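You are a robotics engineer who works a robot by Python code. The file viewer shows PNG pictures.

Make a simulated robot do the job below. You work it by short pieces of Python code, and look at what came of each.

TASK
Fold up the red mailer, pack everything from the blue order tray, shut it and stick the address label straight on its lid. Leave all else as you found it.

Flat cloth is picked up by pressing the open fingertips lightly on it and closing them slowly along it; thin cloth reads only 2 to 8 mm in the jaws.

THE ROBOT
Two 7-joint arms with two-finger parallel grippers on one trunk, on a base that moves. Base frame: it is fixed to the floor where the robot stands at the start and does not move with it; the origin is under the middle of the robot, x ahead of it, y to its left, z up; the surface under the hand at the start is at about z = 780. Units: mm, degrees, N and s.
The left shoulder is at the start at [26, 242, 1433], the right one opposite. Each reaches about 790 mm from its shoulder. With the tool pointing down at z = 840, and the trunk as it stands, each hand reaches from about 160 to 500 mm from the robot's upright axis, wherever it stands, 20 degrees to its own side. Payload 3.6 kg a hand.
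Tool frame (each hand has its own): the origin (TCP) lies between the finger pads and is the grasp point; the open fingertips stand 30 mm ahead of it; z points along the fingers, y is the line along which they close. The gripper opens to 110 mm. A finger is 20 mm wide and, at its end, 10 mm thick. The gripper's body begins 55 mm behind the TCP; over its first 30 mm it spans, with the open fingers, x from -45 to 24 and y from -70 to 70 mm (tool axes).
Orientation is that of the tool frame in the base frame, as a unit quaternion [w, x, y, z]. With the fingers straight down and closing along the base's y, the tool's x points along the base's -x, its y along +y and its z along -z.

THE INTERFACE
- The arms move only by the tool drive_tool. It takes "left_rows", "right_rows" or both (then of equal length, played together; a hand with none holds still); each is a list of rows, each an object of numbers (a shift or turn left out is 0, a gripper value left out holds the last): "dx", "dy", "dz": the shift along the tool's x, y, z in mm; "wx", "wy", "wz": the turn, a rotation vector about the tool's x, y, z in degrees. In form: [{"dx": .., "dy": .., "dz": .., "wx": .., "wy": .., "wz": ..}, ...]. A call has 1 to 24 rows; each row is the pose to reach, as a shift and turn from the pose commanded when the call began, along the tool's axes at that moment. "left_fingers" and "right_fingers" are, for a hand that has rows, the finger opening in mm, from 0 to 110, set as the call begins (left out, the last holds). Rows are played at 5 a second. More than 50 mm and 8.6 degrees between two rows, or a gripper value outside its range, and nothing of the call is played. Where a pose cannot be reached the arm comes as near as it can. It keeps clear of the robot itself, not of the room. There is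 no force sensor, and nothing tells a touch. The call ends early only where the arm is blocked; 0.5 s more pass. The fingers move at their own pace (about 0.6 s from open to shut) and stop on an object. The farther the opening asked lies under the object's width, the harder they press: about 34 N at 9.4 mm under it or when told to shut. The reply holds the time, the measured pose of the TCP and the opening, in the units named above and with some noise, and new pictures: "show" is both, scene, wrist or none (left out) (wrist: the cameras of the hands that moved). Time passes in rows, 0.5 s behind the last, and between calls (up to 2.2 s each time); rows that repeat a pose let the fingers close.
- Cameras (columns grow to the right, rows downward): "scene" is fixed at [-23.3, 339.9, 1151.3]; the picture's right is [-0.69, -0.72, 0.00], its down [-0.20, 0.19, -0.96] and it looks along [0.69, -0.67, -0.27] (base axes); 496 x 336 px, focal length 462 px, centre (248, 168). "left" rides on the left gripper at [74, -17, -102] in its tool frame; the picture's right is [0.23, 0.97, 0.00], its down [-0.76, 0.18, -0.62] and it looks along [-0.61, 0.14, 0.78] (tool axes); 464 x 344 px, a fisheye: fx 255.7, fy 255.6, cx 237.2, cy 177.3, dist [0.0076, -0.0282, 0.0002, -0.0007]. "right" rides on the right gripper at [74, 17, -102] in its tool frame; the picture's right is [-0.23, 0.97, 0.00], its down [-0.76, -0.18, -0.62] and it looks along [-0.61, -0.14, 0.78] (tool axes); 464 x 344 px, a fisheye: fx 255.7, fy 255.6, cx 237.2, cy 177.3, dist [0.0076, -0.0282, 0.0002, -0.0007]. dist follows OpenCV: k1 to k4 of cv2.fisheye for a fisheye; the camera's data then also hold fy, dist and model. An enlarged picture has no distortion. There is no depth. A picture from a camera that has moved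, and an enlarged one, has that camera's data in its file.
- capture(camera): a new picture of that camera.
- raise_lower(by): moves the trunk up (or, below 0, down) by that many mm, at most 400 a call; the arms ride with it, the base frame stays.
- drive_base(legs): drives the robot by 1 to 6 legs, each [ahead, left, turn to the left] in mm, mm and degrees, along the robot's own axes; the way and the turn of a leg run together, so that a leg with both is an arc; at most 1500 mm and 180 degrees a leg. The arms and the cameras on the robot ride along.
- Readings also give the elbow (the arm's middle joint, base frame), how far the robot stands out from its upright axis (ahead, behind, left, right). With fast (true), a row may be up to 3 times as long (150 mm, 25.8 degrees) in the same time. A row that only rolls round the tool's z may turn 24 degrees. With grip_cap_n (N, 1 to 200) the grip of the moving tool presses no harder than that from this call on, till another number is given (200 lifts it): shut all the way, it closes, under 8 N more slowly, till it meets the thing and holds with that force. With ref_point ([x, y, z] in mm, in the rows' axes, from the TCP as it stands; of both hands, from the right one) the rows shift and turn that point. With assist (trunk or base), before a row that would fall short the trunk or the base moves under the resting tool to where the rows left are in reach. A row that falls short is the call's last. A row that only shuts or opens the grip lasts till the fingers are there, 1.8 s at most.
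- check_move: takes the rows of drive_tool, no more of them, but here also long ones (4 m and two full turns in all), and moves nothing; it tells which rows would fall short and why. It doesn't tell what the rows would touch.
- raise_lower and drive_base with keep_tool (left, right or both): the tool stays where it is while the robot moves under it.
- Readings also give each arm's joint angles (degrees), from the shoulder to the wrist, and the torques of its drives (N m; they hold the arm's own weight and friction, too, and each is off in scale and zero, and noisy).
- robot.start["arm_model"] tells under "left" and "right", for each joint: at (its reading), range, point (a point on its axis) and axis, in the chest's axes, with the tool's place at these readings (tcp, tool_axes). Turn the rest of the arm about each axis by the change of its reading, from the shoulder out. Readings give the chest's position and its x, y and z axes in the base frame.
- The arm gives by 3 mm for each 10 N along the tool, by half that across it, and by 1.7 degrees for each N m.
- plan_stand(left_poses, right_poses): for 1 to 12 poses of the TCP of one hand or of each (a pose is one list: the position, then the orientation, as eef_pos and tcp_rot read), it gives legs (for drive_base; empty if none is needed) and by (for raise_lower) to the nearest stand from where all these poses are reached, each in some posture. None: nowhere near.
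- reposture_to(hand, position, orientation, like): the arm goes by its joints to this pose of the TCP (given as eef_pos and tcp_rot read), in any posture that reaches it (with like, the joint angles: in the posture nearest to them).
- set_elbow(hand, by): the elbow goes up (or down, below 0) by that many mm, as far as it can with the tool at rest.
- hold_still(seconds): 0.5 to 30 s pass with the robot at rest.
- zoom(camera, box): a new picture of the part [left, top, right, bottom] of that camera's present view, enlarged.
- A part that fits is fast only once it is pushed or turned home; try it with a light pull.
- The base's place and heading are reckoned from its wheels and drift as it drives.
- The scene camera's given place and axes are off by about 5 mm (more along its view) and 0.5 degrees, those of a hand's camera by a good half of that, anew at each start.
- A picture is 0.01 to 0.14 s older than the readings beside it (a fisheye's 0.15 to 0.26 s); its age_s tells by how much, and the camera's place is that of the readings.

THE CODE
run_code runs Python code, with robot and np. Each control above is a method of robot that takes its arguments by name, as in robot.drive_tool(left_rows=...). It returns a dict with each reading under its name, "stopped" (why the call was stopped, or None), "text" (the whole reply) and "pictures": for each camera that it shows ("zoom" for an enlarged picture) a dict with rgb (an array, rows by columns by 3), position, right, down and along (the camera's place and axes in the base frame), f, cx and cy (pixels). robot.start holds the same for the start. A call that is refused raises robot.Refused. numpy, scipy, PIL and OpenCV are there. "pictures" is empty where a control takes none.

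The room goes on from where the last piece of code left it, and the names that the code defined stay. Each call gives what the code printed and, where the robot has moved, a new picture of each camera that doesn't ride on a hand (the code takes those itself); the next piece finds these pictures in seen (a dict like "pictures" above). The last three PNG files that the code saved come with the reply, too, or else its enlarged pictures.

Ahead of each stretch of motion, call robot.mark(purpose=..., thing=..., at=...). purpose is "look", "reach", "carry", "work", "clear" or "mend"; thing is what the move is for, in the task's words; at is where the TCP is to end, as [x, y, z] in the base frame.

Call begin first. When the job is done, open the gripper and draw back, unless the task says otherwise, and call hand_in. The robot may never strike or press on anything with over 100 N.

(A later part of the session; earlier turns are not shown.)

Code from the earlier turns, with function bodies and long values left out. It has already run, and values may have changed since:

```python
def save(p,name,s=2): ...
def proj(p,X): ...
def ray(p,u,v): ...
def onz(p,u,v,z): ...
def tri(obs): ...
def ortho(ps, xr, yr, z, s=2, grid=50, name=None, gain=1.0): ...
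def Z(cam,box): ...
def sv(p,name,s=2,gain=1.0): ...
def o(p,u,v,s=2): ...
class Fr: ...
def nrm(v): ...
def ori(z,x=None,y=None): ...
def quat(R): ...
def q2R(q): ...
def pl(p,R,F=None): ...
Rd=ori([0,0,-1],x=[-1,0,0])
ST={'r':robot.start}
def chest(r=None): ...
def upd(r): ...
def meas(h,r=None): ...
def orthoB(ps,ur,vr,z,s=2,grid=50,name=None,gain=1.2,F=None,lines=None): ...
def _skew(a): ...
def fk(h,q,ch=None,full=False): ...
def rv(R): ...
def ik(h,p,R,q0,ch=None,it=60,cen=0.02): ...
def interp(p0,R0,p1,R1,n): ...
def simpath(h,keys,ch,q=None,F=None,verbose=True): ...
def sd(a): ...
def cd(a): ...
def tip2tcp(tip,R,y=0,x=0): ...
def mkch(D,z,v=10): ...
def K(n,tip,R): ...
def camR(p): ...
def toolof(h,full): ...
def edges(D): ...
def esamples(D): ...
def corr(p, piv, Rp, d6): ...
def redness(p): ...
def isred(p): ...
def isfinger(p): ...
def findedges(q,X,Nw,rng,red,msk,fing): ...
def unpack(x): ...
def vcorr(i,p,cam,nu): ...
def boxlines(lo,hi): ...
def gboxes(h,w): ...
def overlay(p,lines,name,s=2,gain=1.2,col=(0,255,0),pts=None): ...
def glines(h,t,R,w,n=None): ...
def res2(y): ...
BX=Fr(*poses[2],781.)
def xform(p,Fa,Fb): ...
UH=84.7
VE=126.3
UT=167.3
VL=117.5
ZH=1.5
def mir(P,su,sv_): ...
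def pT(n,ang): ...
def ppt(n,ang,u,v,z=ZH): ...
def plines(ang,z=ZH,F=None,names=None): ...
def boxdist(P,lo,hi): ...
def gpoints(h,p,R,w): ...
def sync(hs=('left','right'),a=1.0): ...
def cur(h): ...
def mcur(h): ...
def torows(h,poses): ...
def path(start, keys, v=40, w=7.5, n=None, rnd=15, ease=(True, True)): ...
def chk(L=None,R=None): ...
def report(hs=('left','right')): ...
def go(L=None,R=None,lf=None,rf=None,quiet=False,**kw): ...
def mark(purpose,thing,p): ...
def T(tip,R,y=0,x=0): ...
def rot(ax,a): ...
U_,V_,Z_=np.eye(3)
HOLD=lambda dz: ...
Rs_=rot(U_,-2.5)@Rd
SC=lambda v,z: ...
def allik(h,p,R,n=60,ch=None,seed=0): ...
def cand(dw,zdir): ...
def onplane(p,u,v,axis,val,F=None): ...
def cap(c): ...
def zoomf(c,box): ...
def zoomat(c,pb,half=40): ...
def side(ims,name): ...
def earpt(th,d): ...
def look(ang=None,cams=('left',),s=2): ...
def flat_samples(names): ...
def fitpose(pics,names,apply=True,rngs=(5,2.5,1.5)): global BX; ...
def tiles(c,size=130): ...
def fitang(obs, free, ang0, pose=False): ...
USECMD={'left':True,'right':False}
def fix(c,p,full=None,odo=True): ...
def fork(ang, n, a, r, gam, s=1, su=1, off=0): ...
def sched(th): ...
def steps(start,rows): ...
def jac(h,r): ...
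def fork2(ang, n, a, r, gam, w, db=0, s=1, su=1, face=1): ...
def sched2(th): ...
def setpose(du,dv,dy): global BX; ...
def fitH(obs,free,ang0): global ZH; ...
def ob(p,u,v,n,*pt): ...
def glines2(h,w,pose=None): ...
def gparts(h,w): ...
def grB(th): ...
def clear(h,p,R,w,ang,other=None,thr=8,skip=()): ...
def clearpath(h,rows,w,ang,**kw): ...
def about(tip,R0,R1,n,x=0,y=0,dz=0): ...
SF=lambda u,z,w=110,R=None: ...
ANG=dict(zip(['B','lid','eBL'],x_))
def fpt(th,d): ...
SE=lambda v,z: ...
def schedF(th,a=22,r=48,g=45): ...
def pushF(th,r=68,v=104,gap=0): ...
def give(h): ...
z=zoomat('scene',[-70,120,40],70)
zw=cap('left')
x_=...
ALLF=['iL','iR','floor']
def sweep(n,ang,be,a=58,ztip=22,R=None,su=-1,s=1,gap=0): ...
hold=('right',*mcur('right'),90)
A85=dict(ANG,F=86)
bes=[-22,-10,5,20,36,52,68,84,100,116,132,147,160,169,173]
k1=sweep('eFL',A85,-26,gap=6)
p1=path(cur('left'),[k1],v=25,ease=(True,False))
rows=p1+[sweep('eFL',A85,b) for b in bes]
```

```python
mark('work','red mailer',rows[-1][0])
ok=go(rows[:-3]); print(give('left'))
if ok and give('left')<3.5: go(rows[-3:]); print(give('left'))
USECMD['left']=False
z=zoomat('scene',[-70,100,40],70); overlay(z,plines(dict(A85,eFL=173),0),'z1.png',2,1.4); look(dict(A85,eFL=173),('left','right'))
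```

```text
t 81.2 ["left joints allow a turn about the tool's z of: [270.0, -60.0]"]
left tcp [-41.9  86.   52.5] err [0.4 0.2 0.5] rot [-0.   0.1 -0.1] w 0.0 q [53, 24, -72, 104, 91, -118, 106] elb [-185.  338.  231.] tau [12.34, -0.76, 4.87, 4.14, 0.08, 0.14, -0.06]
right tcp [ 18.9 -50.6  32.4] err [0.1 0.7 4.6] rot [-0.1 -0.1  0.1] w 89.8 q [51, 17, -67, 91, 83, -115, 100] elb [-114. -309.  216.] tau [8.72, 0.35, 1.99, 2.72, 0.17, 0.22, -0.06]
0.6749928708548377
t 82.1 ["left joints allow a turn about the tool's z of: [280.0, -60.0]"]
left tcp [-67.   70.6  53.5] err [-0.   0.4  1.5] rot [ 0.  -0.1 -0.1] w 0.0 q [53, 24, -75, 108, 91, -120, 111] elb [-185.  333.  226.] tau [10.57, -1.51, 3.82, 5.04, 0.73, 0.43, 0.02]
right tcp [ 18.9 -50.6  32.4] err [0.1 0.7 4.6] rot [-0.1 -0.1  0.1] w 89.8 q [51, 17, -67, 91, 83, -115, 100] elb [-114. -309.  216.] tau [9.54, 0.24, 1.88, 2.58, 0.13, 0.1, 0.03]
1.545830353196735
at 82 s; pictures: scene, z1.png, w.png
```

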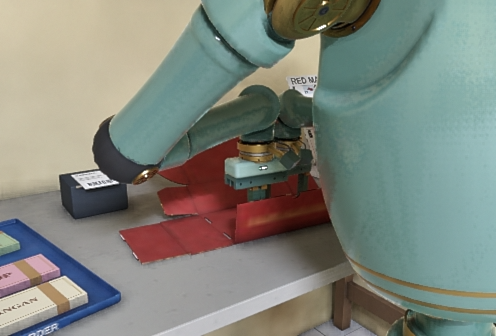

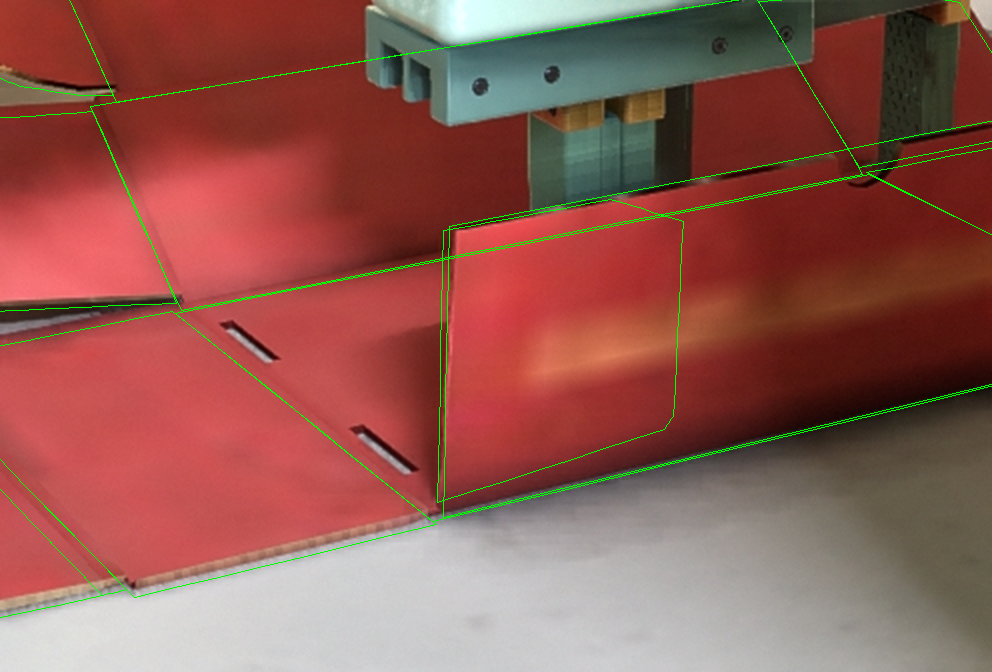

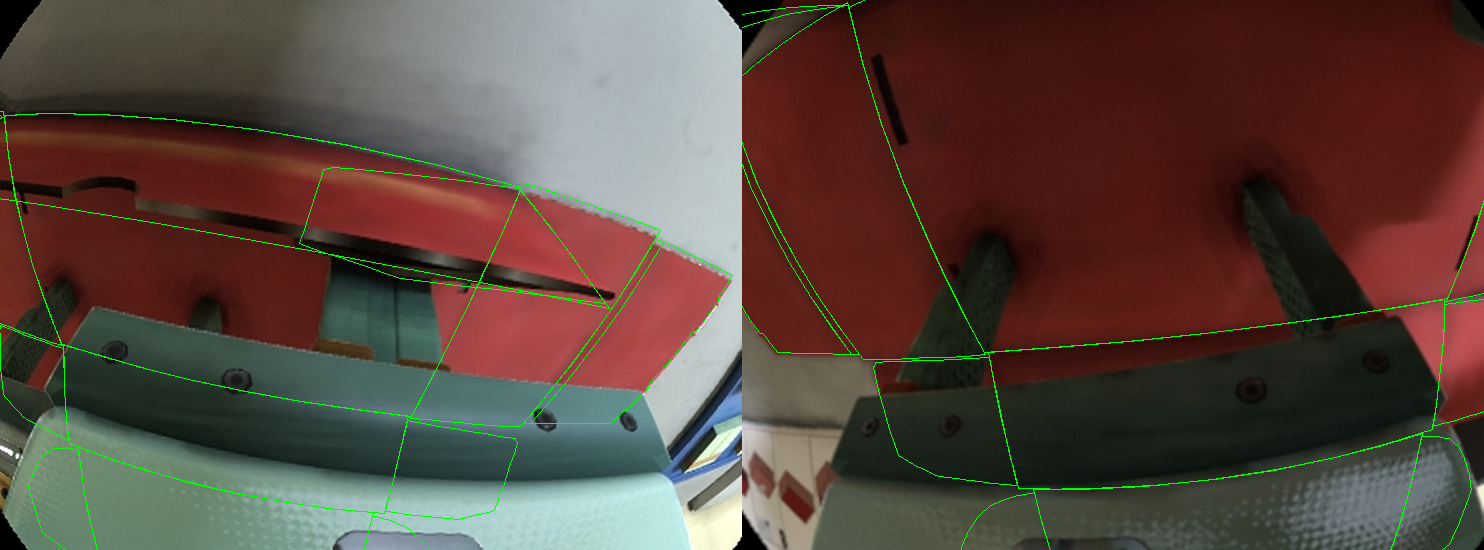

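```python
go([sweep('eFL',A85,b) for b in (168,155,138,120,102,86,74,70)])
USECMD['left']=True
z=zoomat('scene',[-60,120,40],70); overlay(z,plines(dict(A85,eFL=88),0),'z1.png',2,1.4); look(dict(A85,eFL=88),('left','right'))
```

```text
t 84.1 ["left joints allow a turn about the tool's z of: [260.0, -70.0]"]
left tcp [-37.6 163.9  53.1] err [ 0.8 -0.2  1.1] rot [-0.1  0.2 -0.1] w 0.0 q [51, 36, -67, 108, 91, -114, 95] elb [-214.  396.  244.] tau [12.7, 0.61, 5.0, 3.47, 0.07, -0.11, 0.02]
right tcp [ 18.8 -50.6  32.4] err [0.  0.7 4.6] rot [-0.1 -0.1  0.1] w 89.8 q [51, 17, -67, 91, 83, -115, 100] elb [-114. -309.  216.] tau [9.12, 0.03, 1.89, 2.49, 0.2, 0.1, 0.04]
at 84 s; pictures: scene, z1.png, w.png
```

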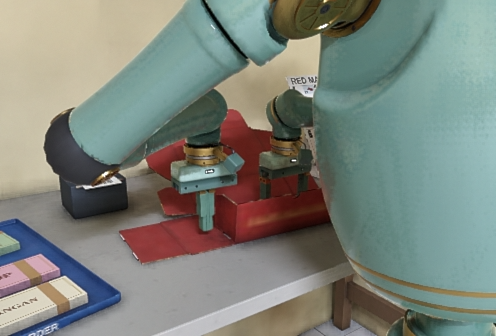

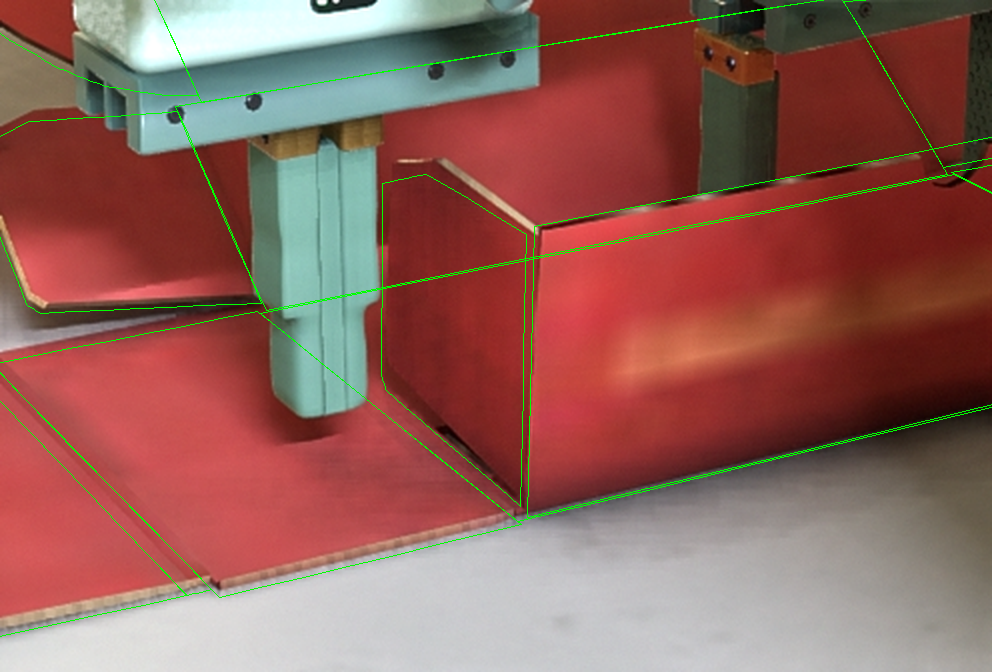

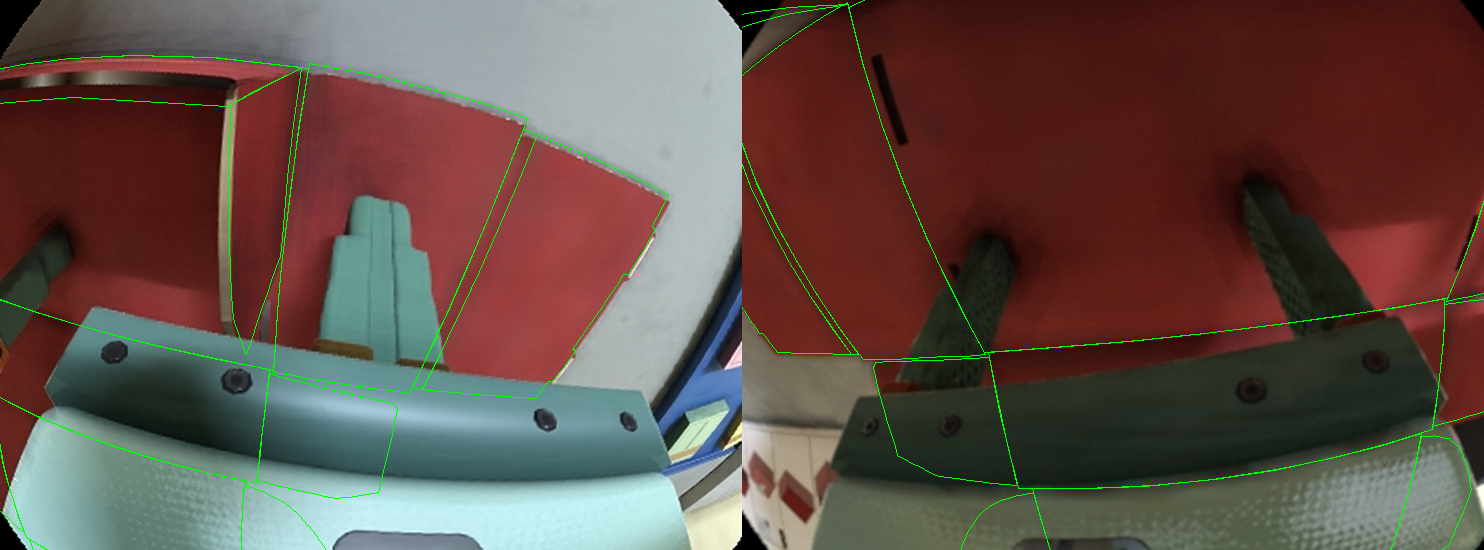

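```python
zw=cap('left'); zr_=cap('right')
x_=fitang([ob(z,541,230,'F',-UT,VE,0),ob(z,397,162,'eFL',-149.2,205.4,0),ob(z,431,163,'eFL',-161.4,180,0),ob(z,221,580,'oL',-86.7,213.2,3),ob(z,919,155,'F',-UT,11,0),(zw,668/1.6,201/1.6,'iL',(-78.4,299.6,3)),(zw,527/1.6,125/1.6,'oL',(-86.7,213.2,3)),
 (zr_,(878-742)/1.6,56/1.6,'floor',(27.5,-121.9,3)),(zr_,(904-742)/1.6,144/1.6,'floor',(61.8,-121.9,3)),(zr_,(1460-742)/1.6,268/1.6,'floor',(61.8,121.9,3)),ob(z,31,297,'eBL',91.5,205.4,3)],['F','eFL','eBL'],dict(ANG,F=82,eFL=90),pose=True)
setpose(*x_[-3:]); ANG.update(F=x_[0],eFL=x_[1],eBL=x_[2])
GC=np.array([(x*xx,y*yy,z_) for x in (1,-1) for y in (1,-1) for (xx,yy,z_) in ((10,7,27),(7,10,27),(7,7,29),(10,7,5),(7,10,5))],float)
def presse(n,ang,R,a,r,su=1,s=1,gap=0):
    # closed fingertips touch the outside of ear n with the touching corner near (a,r)
    Rp,tp=pT(n,ang); nn=Rp@Z_; c=Rp@np.array([su*(UH+r),s*(VE+a),0.1-gap])+tp
    Gt=GC[GC[:,2]>20]@R.T; w=np.exp((Gt@nn)/1.5); m=(Gt*w[:,None]).sum(0)/w.sum()
    p=c-m; p=p-nn*((Gt+p-c)@nn).max(); return (p,R)
def sBL(be):
    th=np.interp(be,[0,100,173],[34,34,20]); an=dict(ANG,B=th,eBL=be)
    R=rot(V_,-15)@rot(U_,-np.interp(be,[0,45,110],[50,48,0]))@Rd
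    return an,presse('eBL',an,R,np.interp(be,[13,40,173],[60,54,52]),np.interp(be,[13,60,173],[24,28,28]))
hold=('right',*mcur('right'),90)
a0,s0=sBL(13); kA=(s0[0]+np.array([-1,30,-1.]),s0[1]); kA0=(s0[0]+np.array([-25,42,14.]),s0[1])
p1=path(cur('left'),[(np.array([-20,215,66.]),cur('left')[1]@rot(U_,10)),kA0,kA],rnd=24,v=30,w=8,ease=(True,False))
p2=path(kA,[s0],v=14,ease=(False,False))
bes=[20,30,42,54,66,78,90,102,115,130,145,158,168,173]
clearpath('left',p1+p2,0,ANG,thr=4,other=hold)
for b in bes: an,ps=sBL(b); print(b,ps[0].round(),clear('left',*ps,0,an,other=hold,thr=5))
rows=p1+p2+[sBL(b)[1] for b in bes]; print(len(rows),steps(cur('left'),rows)); chk(rows)
```

```text
{'F': 86.7, 'eFL': 85.0, 'eBL': 5.8, 'du': -49.1, 'dv': -0.2, 'dyaw': -12.2} res [10.2 12.9 10.2 12.9 16.5 14.2 13.2 14.4 14.8 17.6 21. ]
10 [102. 232.  36.] {('f-', 'eBL'): -2.8}
11 [102. 222.  36.] {('f+', 'eBL'): -1.7, ('f-', 'eBL'): -4.9}
12 [102. 212.  37.] {('f+', 'eBL'): -6.4, ('f-', 'eBL'): -5.0}
20 [ 99. 208.  42.] {('f+', 'eBL'): 1.9, ('f-', 'eBL'): -6.0}
30 [ 95. 203.  50.] {('f-', 'eBL'): -3.6}
42 [ 91. 194.  57.] {('f-', 'eBL'): -2.8}
54 [ 86. 185.  67.] {('f-', 'eBL'): -1.6}
66 [ 81. 173.  75.] {('f-', 'eBL'): -0.8}
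78 [ 76. 159.  81.] {('f-', 'eBL'): -0.7}
90 [ 72. 144.  85.] {('f-', 'eBL'): -0.7}
102 [ 70. 130.  85.] {('f-', 'eBL'): -0.5}
115 [ 73. 115.  83.] {('f-', 'eBL'): -0.2}
130 [ 78. 103.  77.] {('f-', 'eBL'): -0.1}
145 [85. 93. 68.] {('f+', 'eBL'): 3.2, ('f-', 'eBL'): -0.8, ('rail', 'other rail'): 16.9, ('rail', 'other body'): 6.2, ('body', 'other body'): 6.9}
158 [91. 86. 58.] {('f+', 'eBL'): 1.9, ('f-', 'eBL'): -1.3, ('rail', 'other rail'): 5.0, ('rail', 'other body'): 0.8, ('body', 'other body'): 0.0}
168 [95. 82. 50.] {('f+', 'eBL'): 0.9, ('f-', 'eBL'): -1.6, ('rail', 'other m+'): 9.2, ('rail', 'other rail'): -1.0, ('rail', 'other body'): -1.4, ('body', 'other rail'): 10.1, ('body', 'other body'): -4.2, ('body', 'other ring'): 12.7}
173 [98. 79. 46.] {('f+', 'eBL'): -0.3, ('f-', 'eBL'): -1.1, ('rail', 'other f+'): 16.9, ('rail', 'other m+'): 4.9, ('rail', 'other rail'): -4.3, ('rail', 'other body'): -4.7, ('body', 'other rail'): 5.1, ('body', 'other body'): -5.3, ('body', 'other ring'): 10.0}
27 (np.float64(27.19229128889945), np.float64(8.861538461538464))
every row is in reach
at 84 s; pictures: scene
```

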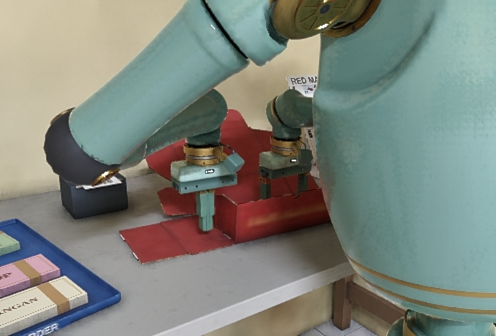

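```python
du,dv,dy=x_[-3:]
Ft=Fr(0,0,BX.yaw-dy); o_=BX.o-Ft.R@np.array([du,dv,0]); BX=Fr(o_[0],o_[1],BX.yaw-dy,BX.o[2]); print(BX.o,BX.yaw,cur('left')[0])
ANG.update(F=82,eFL=90,eBL=13)
x_=fitang([ob(z,541,230,'F',-UT,VE,0),ob(z,397,162,'eFL',-149.2,205.4,0),ob(z,431,163,'eFL',-161.4,180,0),ob(z,221,580,'oL',-86.7,213.2,3),ob(z,919,155,'F',-UT,11,0),(zw,668/1.6,201/1.6,'iL',(-78.4,299.6,3)),(zw,527/1.6,125/1.6,'oL',(-86.7,213.2,3)),
 (zr_,(878-742)/1.6,56/1.6,'floor',(-61.8,-121.9,3)),(zr_,(904-742)/1.6,144/1.6,'floor',(-27.5,-121.9,3)),ob(z,31,297,'eBL',91.5,205.4,3)],['F','eFL','eBL'],ANG,pose=True)
```

```text
[ 602.8 -327.   781. ] -14.874837149791396 [-38.4 164.1  52. ]
{'F': 82.6, 'eFL': 89.7, 'eBL': 12.7, 'du': 1.1, 'dv': -0.4, 'dyaw': -0.3} res [0.6 2.  1.9 1.5 1.1 0.6 0.1 1.3 0.8 0.7]
at 84 s; pictures: none, as the robot has not moved
```

```python
setpose(*x_[-3:]); ANG.update(F=x_[0],eFL=x_[1],eBL=x_[2])
GC=np.array([(x*xx,y*yy,z_) for x in (1,-1) for y in (1,-1) for (xx,yy,z_) in ((10,7,27),(7,10,27),(7,7,29),(10,7,5),(7,10,5))],float)
def sBL(be):
    th=np.interp(be,[0,100,173],[34,34,20]); an=dict(ANG,B=th,eBL=be)
    R=rot(V_,-np.interp(be,[13,100,173],[22,18,12]))@rot(U_,-np.interp(be,[0,45,110,173],[54,50,6,6]))@Rd
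    return an,presse('eBL',an,R,np.interp(be,[13,40,173],[68,57,52]),np.interp(be,[13,60,173],[28,28,28]),gap=np.interp(be,[13,35],[2.5,0]))
hold=('right',*mcur('right'),90)
a0,s0=sBL(13); kA=(s0[0]+np.array([-1,24,0.]),s0[1]); kA0=(s0[0]+np.array([-25,36,14.]),s0[1])
p1=path(cur('left'),[(np.array([-20,215,66.]),cur('left')[1]@rot(U_,10)),kA0,kA],rnd=24,v=30,w=8,ease=(True,False))
p2=path(kA,[s0],v=14,ease=(False,False))
bes=[20,30,42,52,62,72,82,92,102,115,130,145,158,168,173]
clearpath('left',p1+p2,0,ANG,thr=4,other=hold)
for b in bes: an,ps=sBL(b); print(b,ps[0].round(),clear('left',*ps,0,an,other=hold,thr=5))
rows=p1+p2+[sBL(b)[1] for b in bes]; print(len(rows),steps(cur('left'),rows)); chk(rows)
```

```text
10 [104. 233.  36.] {('f-', 'eBL'): 3.7}
11 [104. 221.  36.] {('f-', 'eBL'): -3.0}
20 [ 99. 216.  43.] {('f-', 'eBL'): -2.7}
30 [ 94. 208.  51.] {('f-', 'eBL'): -2.2}
42 [ 89. 197.  59.] {('f-', 'eBL'): -0.5}
52 [ 84. 189.  66.] {('f-', 'eBL'): -0.3}
62 [ 79. 179.  73.] {('f-', 'eBL'): -0.4}
72 [ 75. 168.  79.] {('f-', 'eBL'): -0.5}
82 [ 72. 156.  83.] {('f-', 'eBL'): -0.6}
92 [ 69. 144.  85.] {('f-', 'eBL'): -0.8}
102 [ 69. 132.  85.] {('f-', 'eBL'): -0.5}
115 [ 72. 117.  83.] {('f-', 'eBL'): -0.6}
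130 [ 78. 105.  77.] {('f-', 'eBL'): -1.1}
145 [85. 95. 67.] {('f+', 'eBL'): 2.8, ('f-', 'eBL'): -1.6}
158 [91. 88. 58.] {('f+', 'eBL'): 1.2, ('f-', 'eBL'): -1.4}
168 [95. 82. 50.] {('f+', 'eBL'): -0.8, ('f-', 'eBL'): -1.4}
173 [98. 79. 46.] {('f+', 'B'): 4.3, ('f+', 'eBL'): -1.3, ('f-', 'eBL'): -1.5}
27 (np.float64(28.5244262508302), np.float64(7.6314648554421884))
every row is in reach
at 84 s; pictures: scene
```

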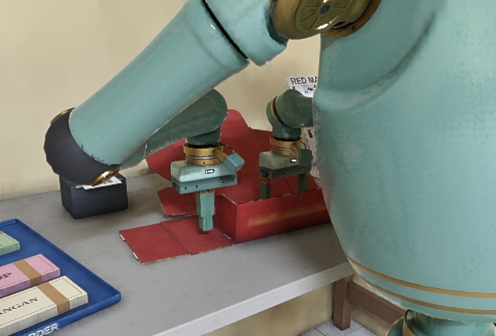

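```python
mark('work','red mailer',rows[-1][0])
ok=go(p1+p2+[sBL(b)[1] for b in bes[:9]]); print(give('left'))
z=zoomat('scene',[90,120,40],70); overlay(z,plines(sBL(102)[0],0),'z1.png',2,1.4); look(sBL(102)[0],('left','right'))
```

```text
t 88.7 ["left joints allow a turn about the tool's z of: [250.0, -120.0]"]
left tcp [ 67.7 131.6  84.9] err [-0.8  0.  -0.3] rot [-0.  -0.1  0.1] w 0.0 q [50, 29, -57, 98, 74, -94, 74] elb [-201.  367.  237.] tau [14.59, -0.28, 4.95, 4.26, 0.15, 0.38, -0.05]
right tcp [ 17.9 -50.2  32.4] err [0.  0.7 4.6] rot [-0.1 -0.1  0.1] w 89.7 q [51, 17, -67, 91, 83, -115, 101] elb [-113. -310.  216.] tau [8.59, 0.58, 2.18, 2.81, 0.09, 0.26, -0.1]
0.8586134655722703
at 89 s; pictures: scene, z1.png, w.png
```

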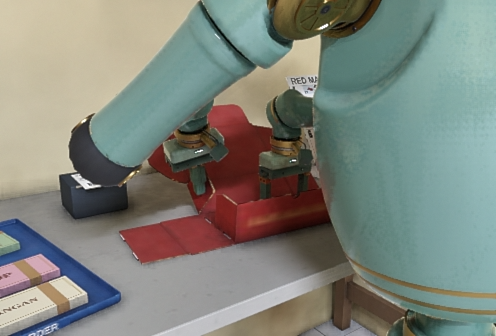

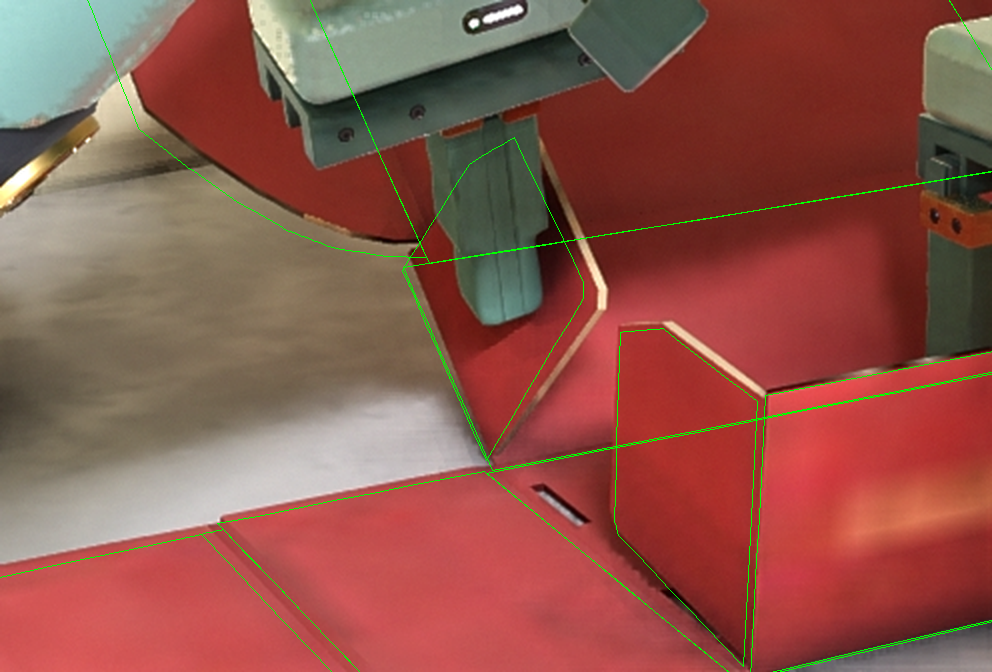

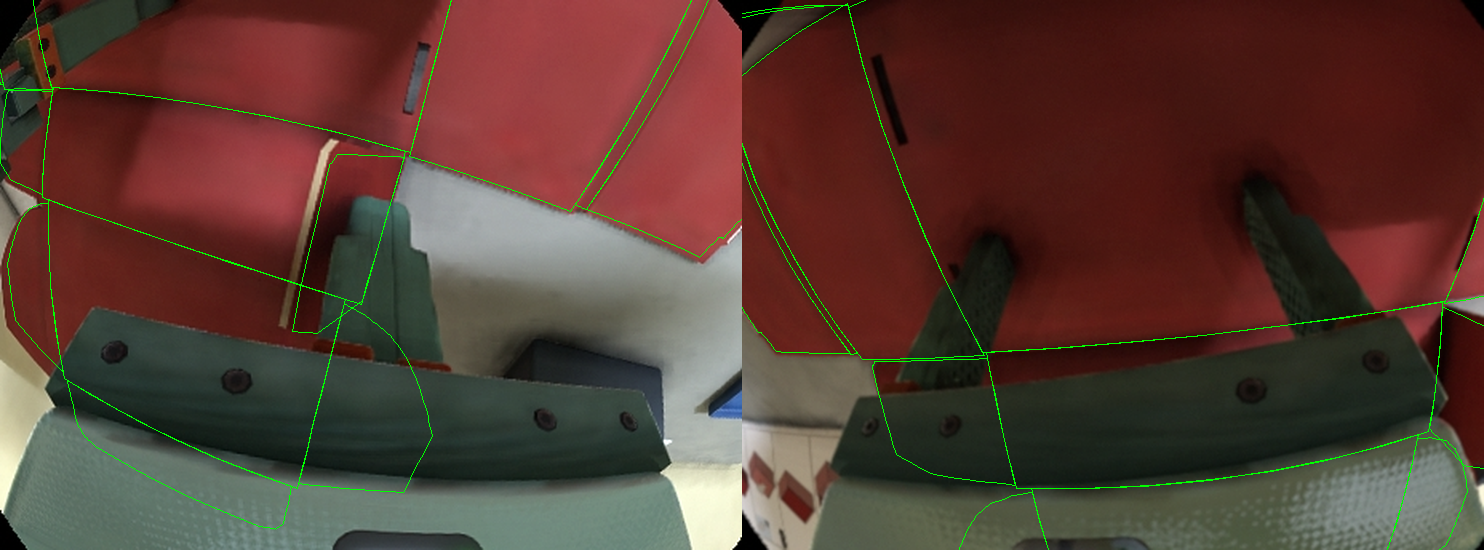

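```python
ok=go([sBL(b)[1] for b in (108,120,134,148,160,168,172)]); print(give('left'))
z=zoomat('scene',[90,90,30],60); overlay(z,plines(sBL(172)[0],0),'z1.png',2,1.4); look(sBL(172)[0],('left','right'))
```

```text
t 90.5 ["left joints allow a turn about the tool's z of: [250.0, -120.0]"]
left tcp [96.7 78.2 45.9] err [-0.5 -1.2 -0.9] rot [ 0.  -0.3 -0.2] w 0.0 q [55, 14, -62, 78, 72, -97, 74] elb [-162.  290.  232.] tau [14.52, -0.94, 4.39, 4.3, -0.07, 0.06, -0.05]
right tcp [ 17.9 -50.1  32.4] err [-0.   0.7  4.6] rot [-0.1 -0.1  0.1] w 89.7 q [51, 17, -67, 91, 83, -115, 101] elb [-111. -313.  217.] tau [9.18, -0.19, 1.62, 2.24, 0.2, -0.01, 0.07]
1.5908967915361605
at 91 s; pictures: scene, z1.png, w.png
```

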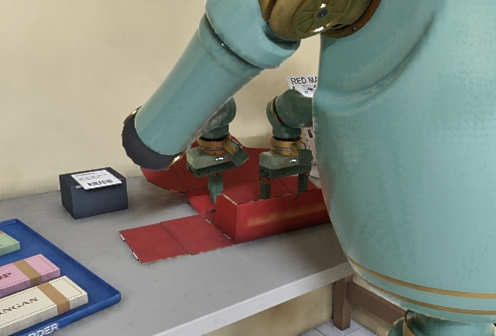

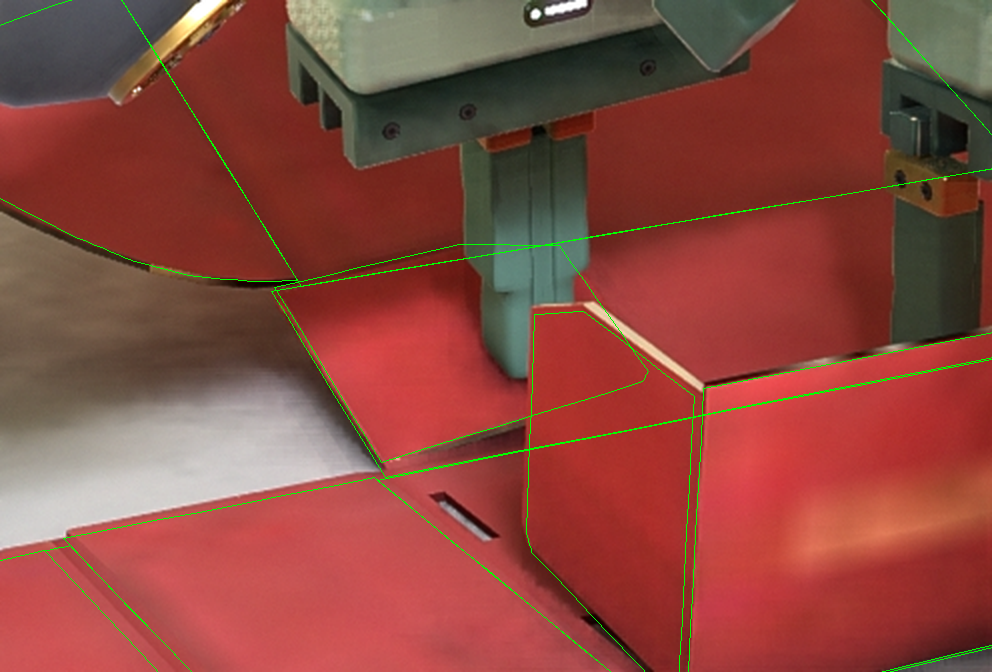

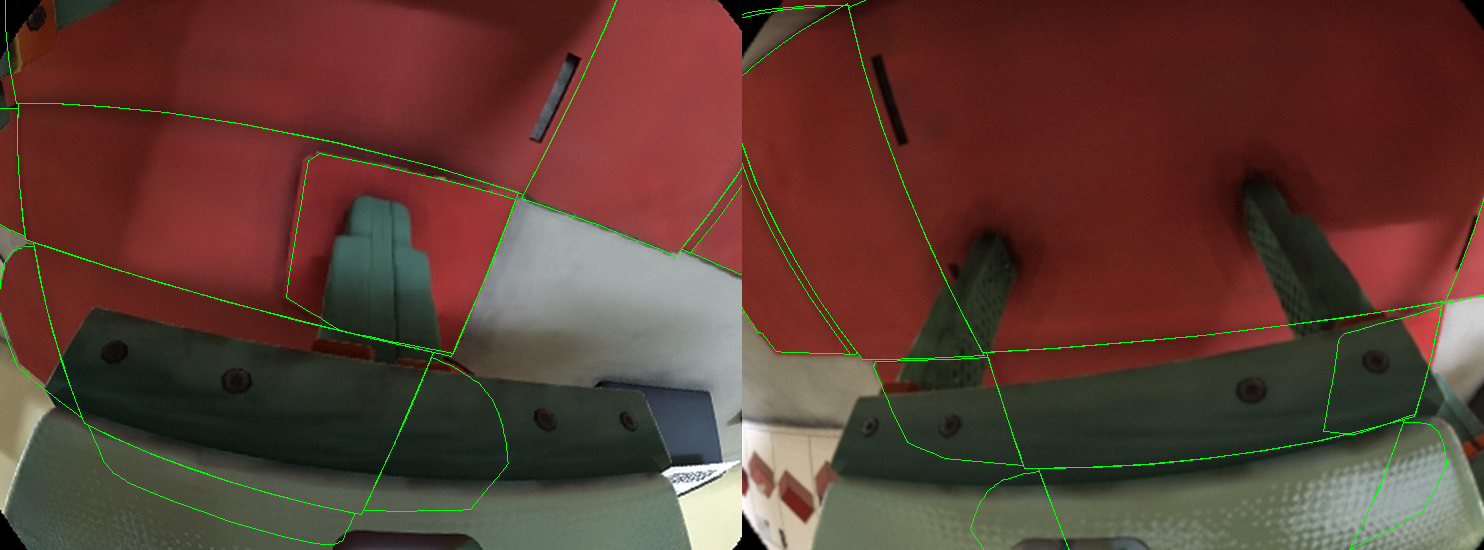

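```python
WOB={'tray':((530,50,0),(970,315,20)),'packs':((555,92,0),(945,285,33))}
_clear=clear
def clear(h,p,R,w,ang,other=None,thr=8,skip=()):
    res=_clear(h,p,R,w,ang,other,thr,skip)
    for gn,Q in gpoints(h,p,R,w):
        Qw=BX.w(Q)-np.array([0,0,781.])
        for on,(lo,hi) in WOB.items():
            d=boxdist(Qw,lo,hi).min()
            if d<thr+5 and on not in skip: res[gn,on]=round(float(d),1)
    return res
ANG.update(B=30,eBL=90)
SS=lambda v,z: T([0,v,z],Rs_,y=55)
back=[sBL(b)[1] for b in (166,152,134,116,100)]
k1=sBL(100)[1]; k2=(k1[0]+np.array([-8,45,10]),k1[1])
p1=path(k1,[k2],v=28,ease=(False,False)); p2=path(k2,[SS(305,40),SS(305,8)],rnd=24,v=32,ease=(False,True))
clearpath('left',p1,0,ANG,thr=3); print('-'); clearpath('left',p2,110,ANG,thr=5)
r=chk(back+p1+p2)
if 'every row is in reach' in r['text']:
    go(back+p1,quiet=True)
    mark('reach','red mailer',SS(300,0)[0])
    go(p2,lf=110)
    z=zoomat('scene',[30,160,40],85); overlay(z,plines(ANG,3),'z1.png',2,1.4); look(ANG,('left','right'))
    zl_=zoomat('left',[0,295,3],70); overlay(zl_,plines(ANG,3),'z2.png',2,1.3)
```

```text
-
every row is in reach
t 93.8 ["left joints allow a turn about the tool's z of: [240.0, -100.0]"]
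left tcp [ -0.1 250.7  40.7] err [-0.1 -0.7  0.3] rot [-0.2 -0.  -0.4] w 110.1 q [49, 42, -60, 97, 91, -105, 72] elb [-238.  422.  255.] tau [12.83, 3.53, 5.1, 3.59, -0.12, 0.05, 0.11]
right tcp [ 17.9 -50.1  32.4] err [-0.   0.7  4.6] rot [-0.1 -0.1  0.1] w 89.7 q [51, 17, -67, 91, 83, -115, 101] elb [-112. -311.  218.] tau [8.8, 0.18, 2.2, 2.22, 0.08, 0.26, -0.04]
at 94 s; pictures: scene, z1.png, w.png, z2.png
```

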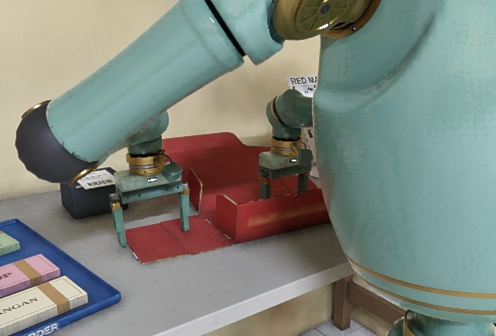

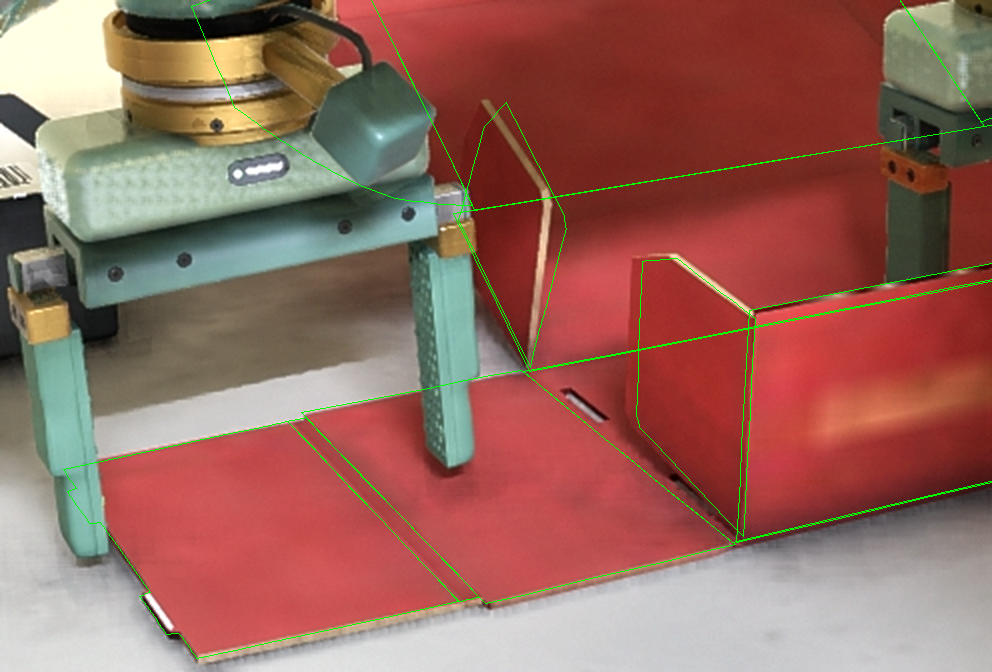

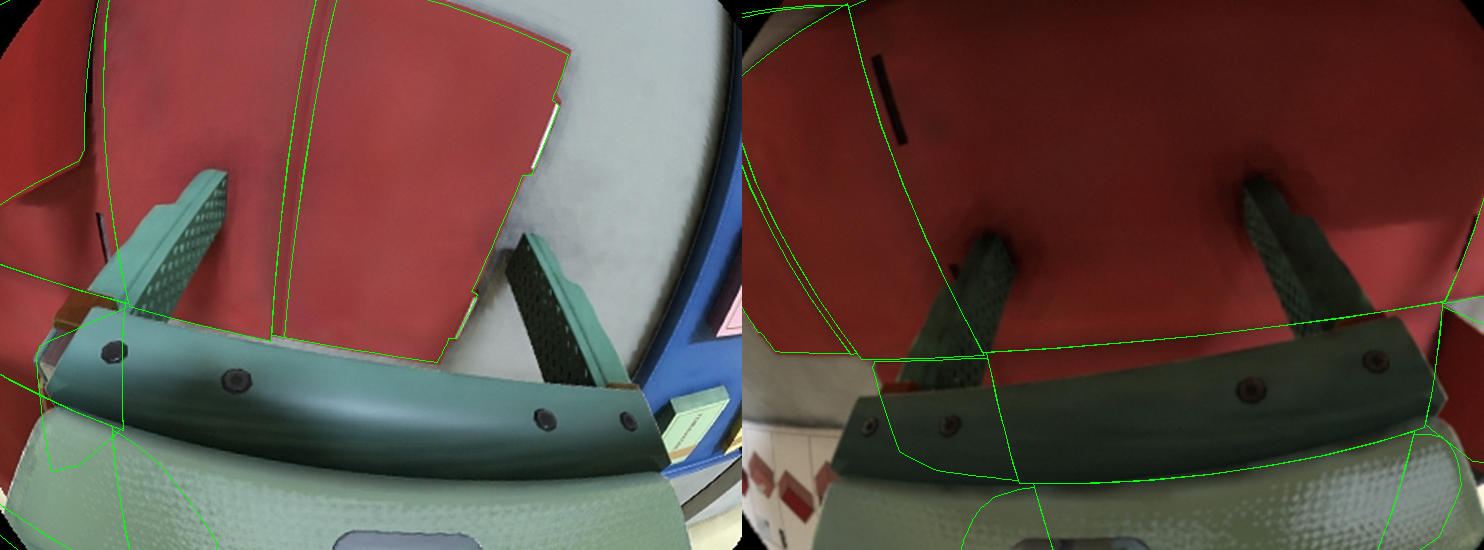

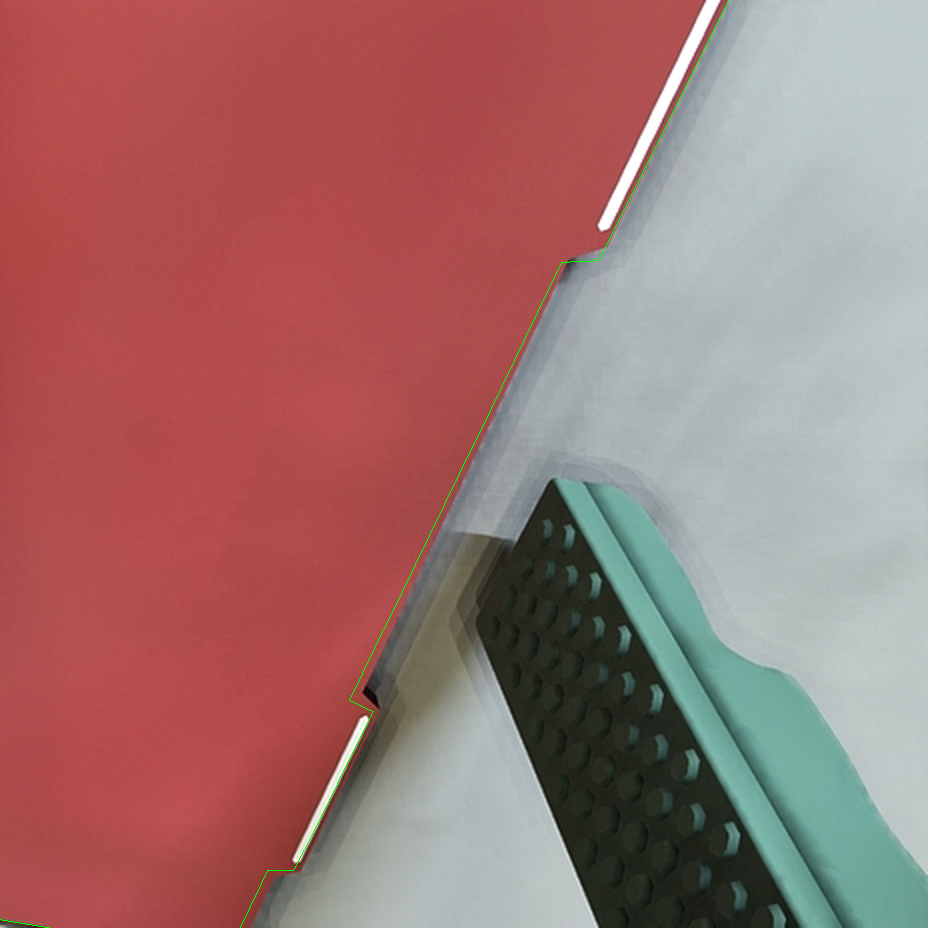

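```python
ANG.update(B=31,eBL=84,eFL=87)
SS=lambda v,z: T([9,v,z],Rs_,y=55)
def inpt(ps,d,L=80.7): return (213.2+6.6*cd(ps/2)+(L-d)*cd(ps)+1.5*sd(ps),0.3+6.6*sd(ps/2)+(L-d)*sd(ps)-1.5*cd(ps))
rows=[SS(304,2),SS(303,-1.5),SS(300.8,-1.8),SS(298.4,-1.7),SS(298.2,-1.5)]+[SS(*inpt(ps,2.5+ps/45)) for ps in (5,14,25,37,49,59,64)]
print(clear('left',*rows[-1],110,dict(ANG,sL=32,iL=32)))
mark('work','red mailer',rows[-1][0])
go(rows)
USECMD['left']=False
z=zoomat('scene',[0,220,35],60); overlay(z,plines(dict(ANG,sL=32,iL=32),3),'z1.png',2,1.3); look(dict(ANG,sL=32,iL=32))
```

```text
{('f+', 'iL'): -1.3}
t 96.6 ["left joints allow a turn about the tool's z of: [260.0, -80.0]"]
left tcp [  9.4 200.9 104.8] err [0.4 0.7 0.3] rot [ 0.4 -0.1 -0.4] w 110.1 q [59, 38, -64, 102, 102, -116, 87] elb [-200.  407.  280.] tau [14.17, -0.07, 5.42, 3.67, 0.45, 0.67, -0.05]
right tcp [ 17.8 -50.3  32.4] err [-0.2  0.5  4.6] rot [-0.1 -0.1  0.1] w 90.1 q [51, 17, -67, 91, 83, -115, 100] elb [-112. -313.  217.] tau [9.07, 0.06, 1.99, 2.67, 0.09, 0.34, -0.02]
at 97 s; pictures: scene, z1.png, w.png
```

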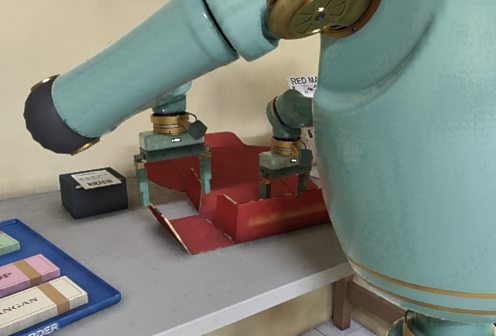

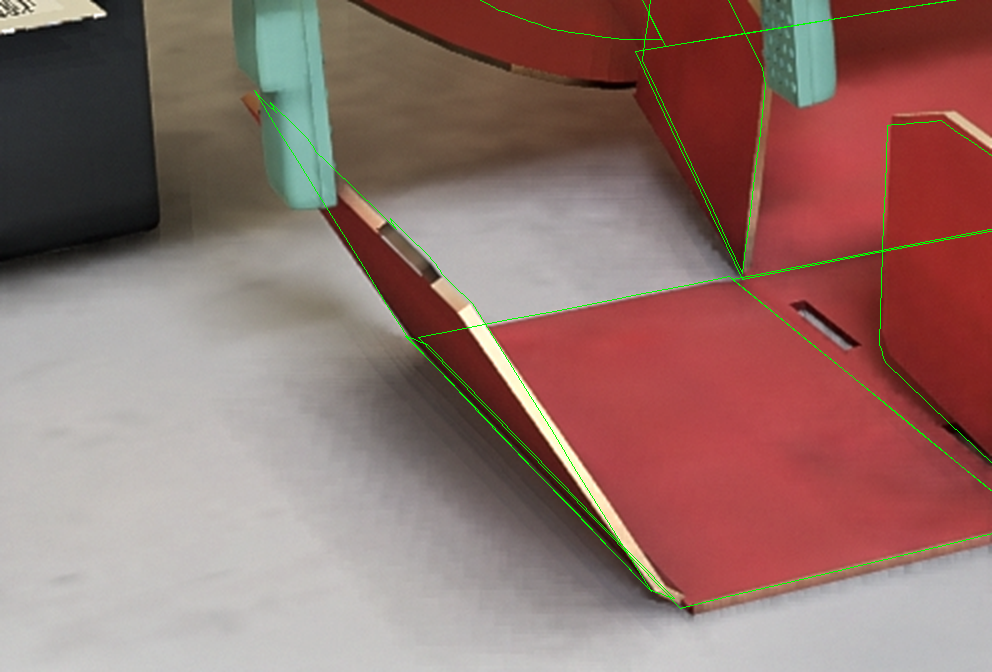

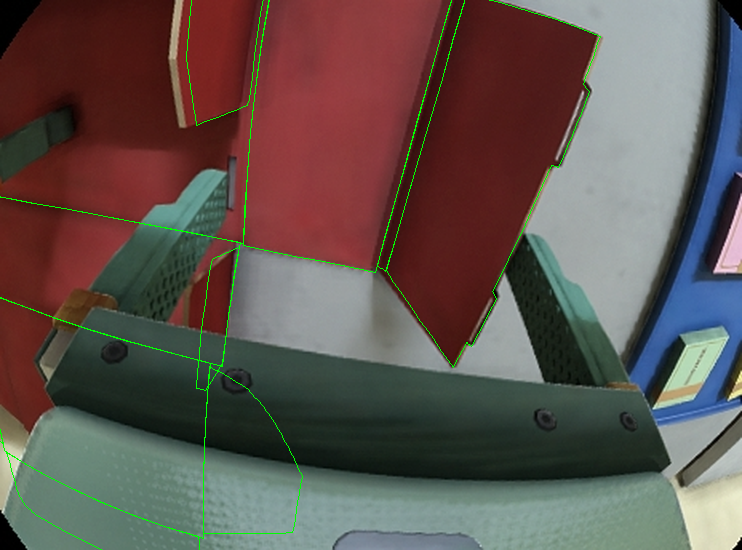

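```python
x_=fitang([ob(z,636,88,'lid',170,VL,0),ob(z,511,70,'wL',190,158,1.5)],['B'],dict(ANG,B=20,lid=0)); ANG.update(B=20,sL=8,iL=8)
HL=lambda dz: T([-28,52,2+dz],Rd)
p,R=cur('left')
pl_=path(cur('left'),[(p+np.array([0,2,26]),R),(np.array([-20,120,135.]),Rd),HL(85),HL(5)],rnd=24,v=32,ease=(True,False))+[HL(0),HL(-3),HL(-4.5)]
def fR(th,be,a,r,g,off=0.8): return fork(dict(ANG,B=th,eBR=be),'eBR',a,r,g,s=-1,off=off)
Re=fR(20,45,60,52,3)[1]
def under(a,r,dn,th=20): return T(ppt('eBR',{'B':th},UH+r,-(VE+a),0.1-dn),Re,y=-13)
kA0=under(100,52,-25); kA=under(88,52,5); kB=under(68,52,4)
p,R=cur('right')
pr=path(cur('right'),[(p+np.array([0,-5,30]),R),kA0],rnd=30,v=32,n=len(pl_))
print(len(pl_),len(pr))
for i,(a,b) in enumerate(zip(pl_,pr)):
    c1=clear('left',*a,70,ANG,other=('right',*b,26),thr=5); c2=clear('right',*b,26,ANG,thr=5)
    if c1 or c2: print(i,a[0].round(),b[0].round(),c1,c2)
print('under',clear('right',*kA,26,ANG,thr=6),clear('right',*kB,26,ANG,thr=6))
q=np.array(ST['r']['right_joint angles'])
for ps in pr: q,e,ea,P=ik('right',BX.w(ps[0]),BX.R@ps[1],q,it=100)
seq=[fR(26,47,58,50,8)]+[fR(th,45,22,48,27) for th in (28,45,60,80,90)]
for th,ps in zip((26,28,45,60,80,90),seq):
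    q,e,ea,P=ik('right',BX.w(ps[0]),BX.R@ps[1],q,it=150); an=dict(ANG,B=th,eBR=45)
    print(th,ps[0].round(),round(e,1),q.round(),{k:v for k,v in clear('right',*ps,3,an,other=('left',*HL(0),70),thr=10).items() if k[1]!='eBR'},clear('left',*HL(0),70,an,skip=('floor','table'),thr=10))
r=robot.check_move(left_rows=torows('left',[pl_[3],pl_[7]]+[pl_[-1]]*8),right_rows=torows('right',[pr[4],pr[-1],kA,kB]+seq)); print(r['text'])
```

```text
{'B': 20.1} res [5.  5.4]
12 12
0 [  9. 201. 116.] [ 18. -52.  36.] {} {('f+', 'floor'): 2.6, ('f-', 'floor'): 2.5}
8 [-28.  52.  37.] [  94. -197.   68.] {('f+', 'floor'): 4.0, ('f-', 'floor'): 4.0} {}
9 [-28.  52.  32.] [ 105. -217.   69.] {('f+', 'floor'): -1.0, ('f-', 'floor'): -1.0, ('f+', 'table'): 2.0, ('f-', 'table'): 2.0} {}
10 [-28.  52.  29.] [ 113. -231.   70.] {('f+', 'floor'): -4.0, ('f-', 'floor'): -3.9, ('f+', 'table'): -1.0, ('f-', 'table'): -1.0} {}
11 [-28.  52.  28.] [ 117. -238.   71.] {('f+', 'floor'): -5.1, ('f-', 'floor'): -3.9, ('f+', 'table'): -2.5, ('f-', 'table'): -2.5} {}
under {('f-', 'table'): 3.6} {('f-', 'eBR'): -5.4, ('f-', 'table'): 4.5}
26 [ 105. -186.   83.] 0.0 [ 38.  45. -42.  91. 103. -66.  30.] {} {}
28 [ 123. -161.   61.] 0.0 [ 51.  33. -49.  67. 116. -89.  26.] {} {}
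45 [ 104. -161.   69.] 0.0 [ 41.  40. -45.  88. 100. -72.  22.] {} {}
60 [  86. -161.   72.] 0.0 [ 32.  44. -42. 101.  83. -57.  18.] {} {}
80 [  61. -161.   68.] 0.0 [ 17.  45. -36. 110.  57. -37.  11.] {} {}
90 [  50. -161.   63.] 0.0 [  9.  43. -33. 111.  45. -27.   5.] {} {}
every row is in reach
at 97 s; pictures: scene
```

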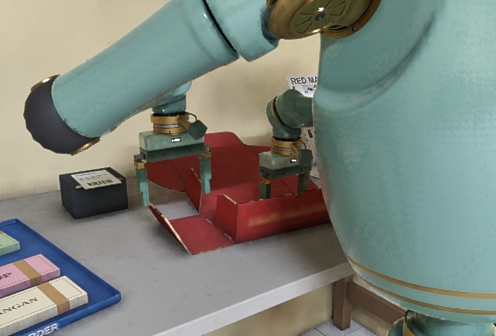

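```python
mark('reach','red mailer',kA0[0])
go(pl_,pr,lf=70,rf=26,grip_cap_n=200)
USECMD['right']=True; USECMD['left']=False
look(ANG,('left','right'))
zr_=zoomat('right',[115,-170,15],80); overlay(zr_,plines(ANG,3),'z2.png',2,1.5)
z=zoomat('scene',[0,200,30],80); overlay(z,plines(ANG,3),'z1.png',2,1.3)
```

```text
STOPPED stopped in row 10 (left hand): the arm was blocked; the commanded pose is now the measured one
time: 98.9
left_eef_pos: [592.6, -272.9, 850.7]
left_tcp_rot: [-0.003, 0.135, 0.991, -0.021]
left_grip_width: 70.3
left_joint angles: [58.2, 18.7, -73.9, 98.9, 93.4, -115.6, 104.8]
left_joint torques: [14.03, -2.45, 5.13, 3.41, -0.02, 0.01, 0.06]
left_elbow: [530.1, 14.7, 1022.2]
right_eef_pos: [639.2, -530.7, 848.4]
right_tcp_rot: [0.137, 0.056, 0.956, 0.254]
right_grip_width: 26.0
right_joint angles: [36.7, 42.9, -40.7, 95.3, 92.6, -77.3, 48.2]
right_joint torques: [12.9, 5.54, 5.66, 4.47, 0.15, 0.27, 0.15]
right_elbow: [310.0, -714.8, 1009.9]
left joints allow a turn about the tool's z of: [270.0, -60.0]
right joints allow a turn about the tool's z of: [120.0, -220.0]
trunk travel left (down, up): [-327.0, 436.0]
robot x, y, heading: [177.6, -247.5, -9.1]
stands out: [531.0, 319.0, 381.0, 518.0]
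chest position: [222.9, -253.8, 1213.0]
chest axes: [[0.98, -0.1557, -0.1242], [0.1568, 0.9876, -0.0014], [0.1229, -0.0181, 0.9923]]
stopped in row 10 (left hand): the arm was blocked; the commanded pose is now the measured one
at 99 s; pictures: scene, w.png, z2.png, z1.png
```

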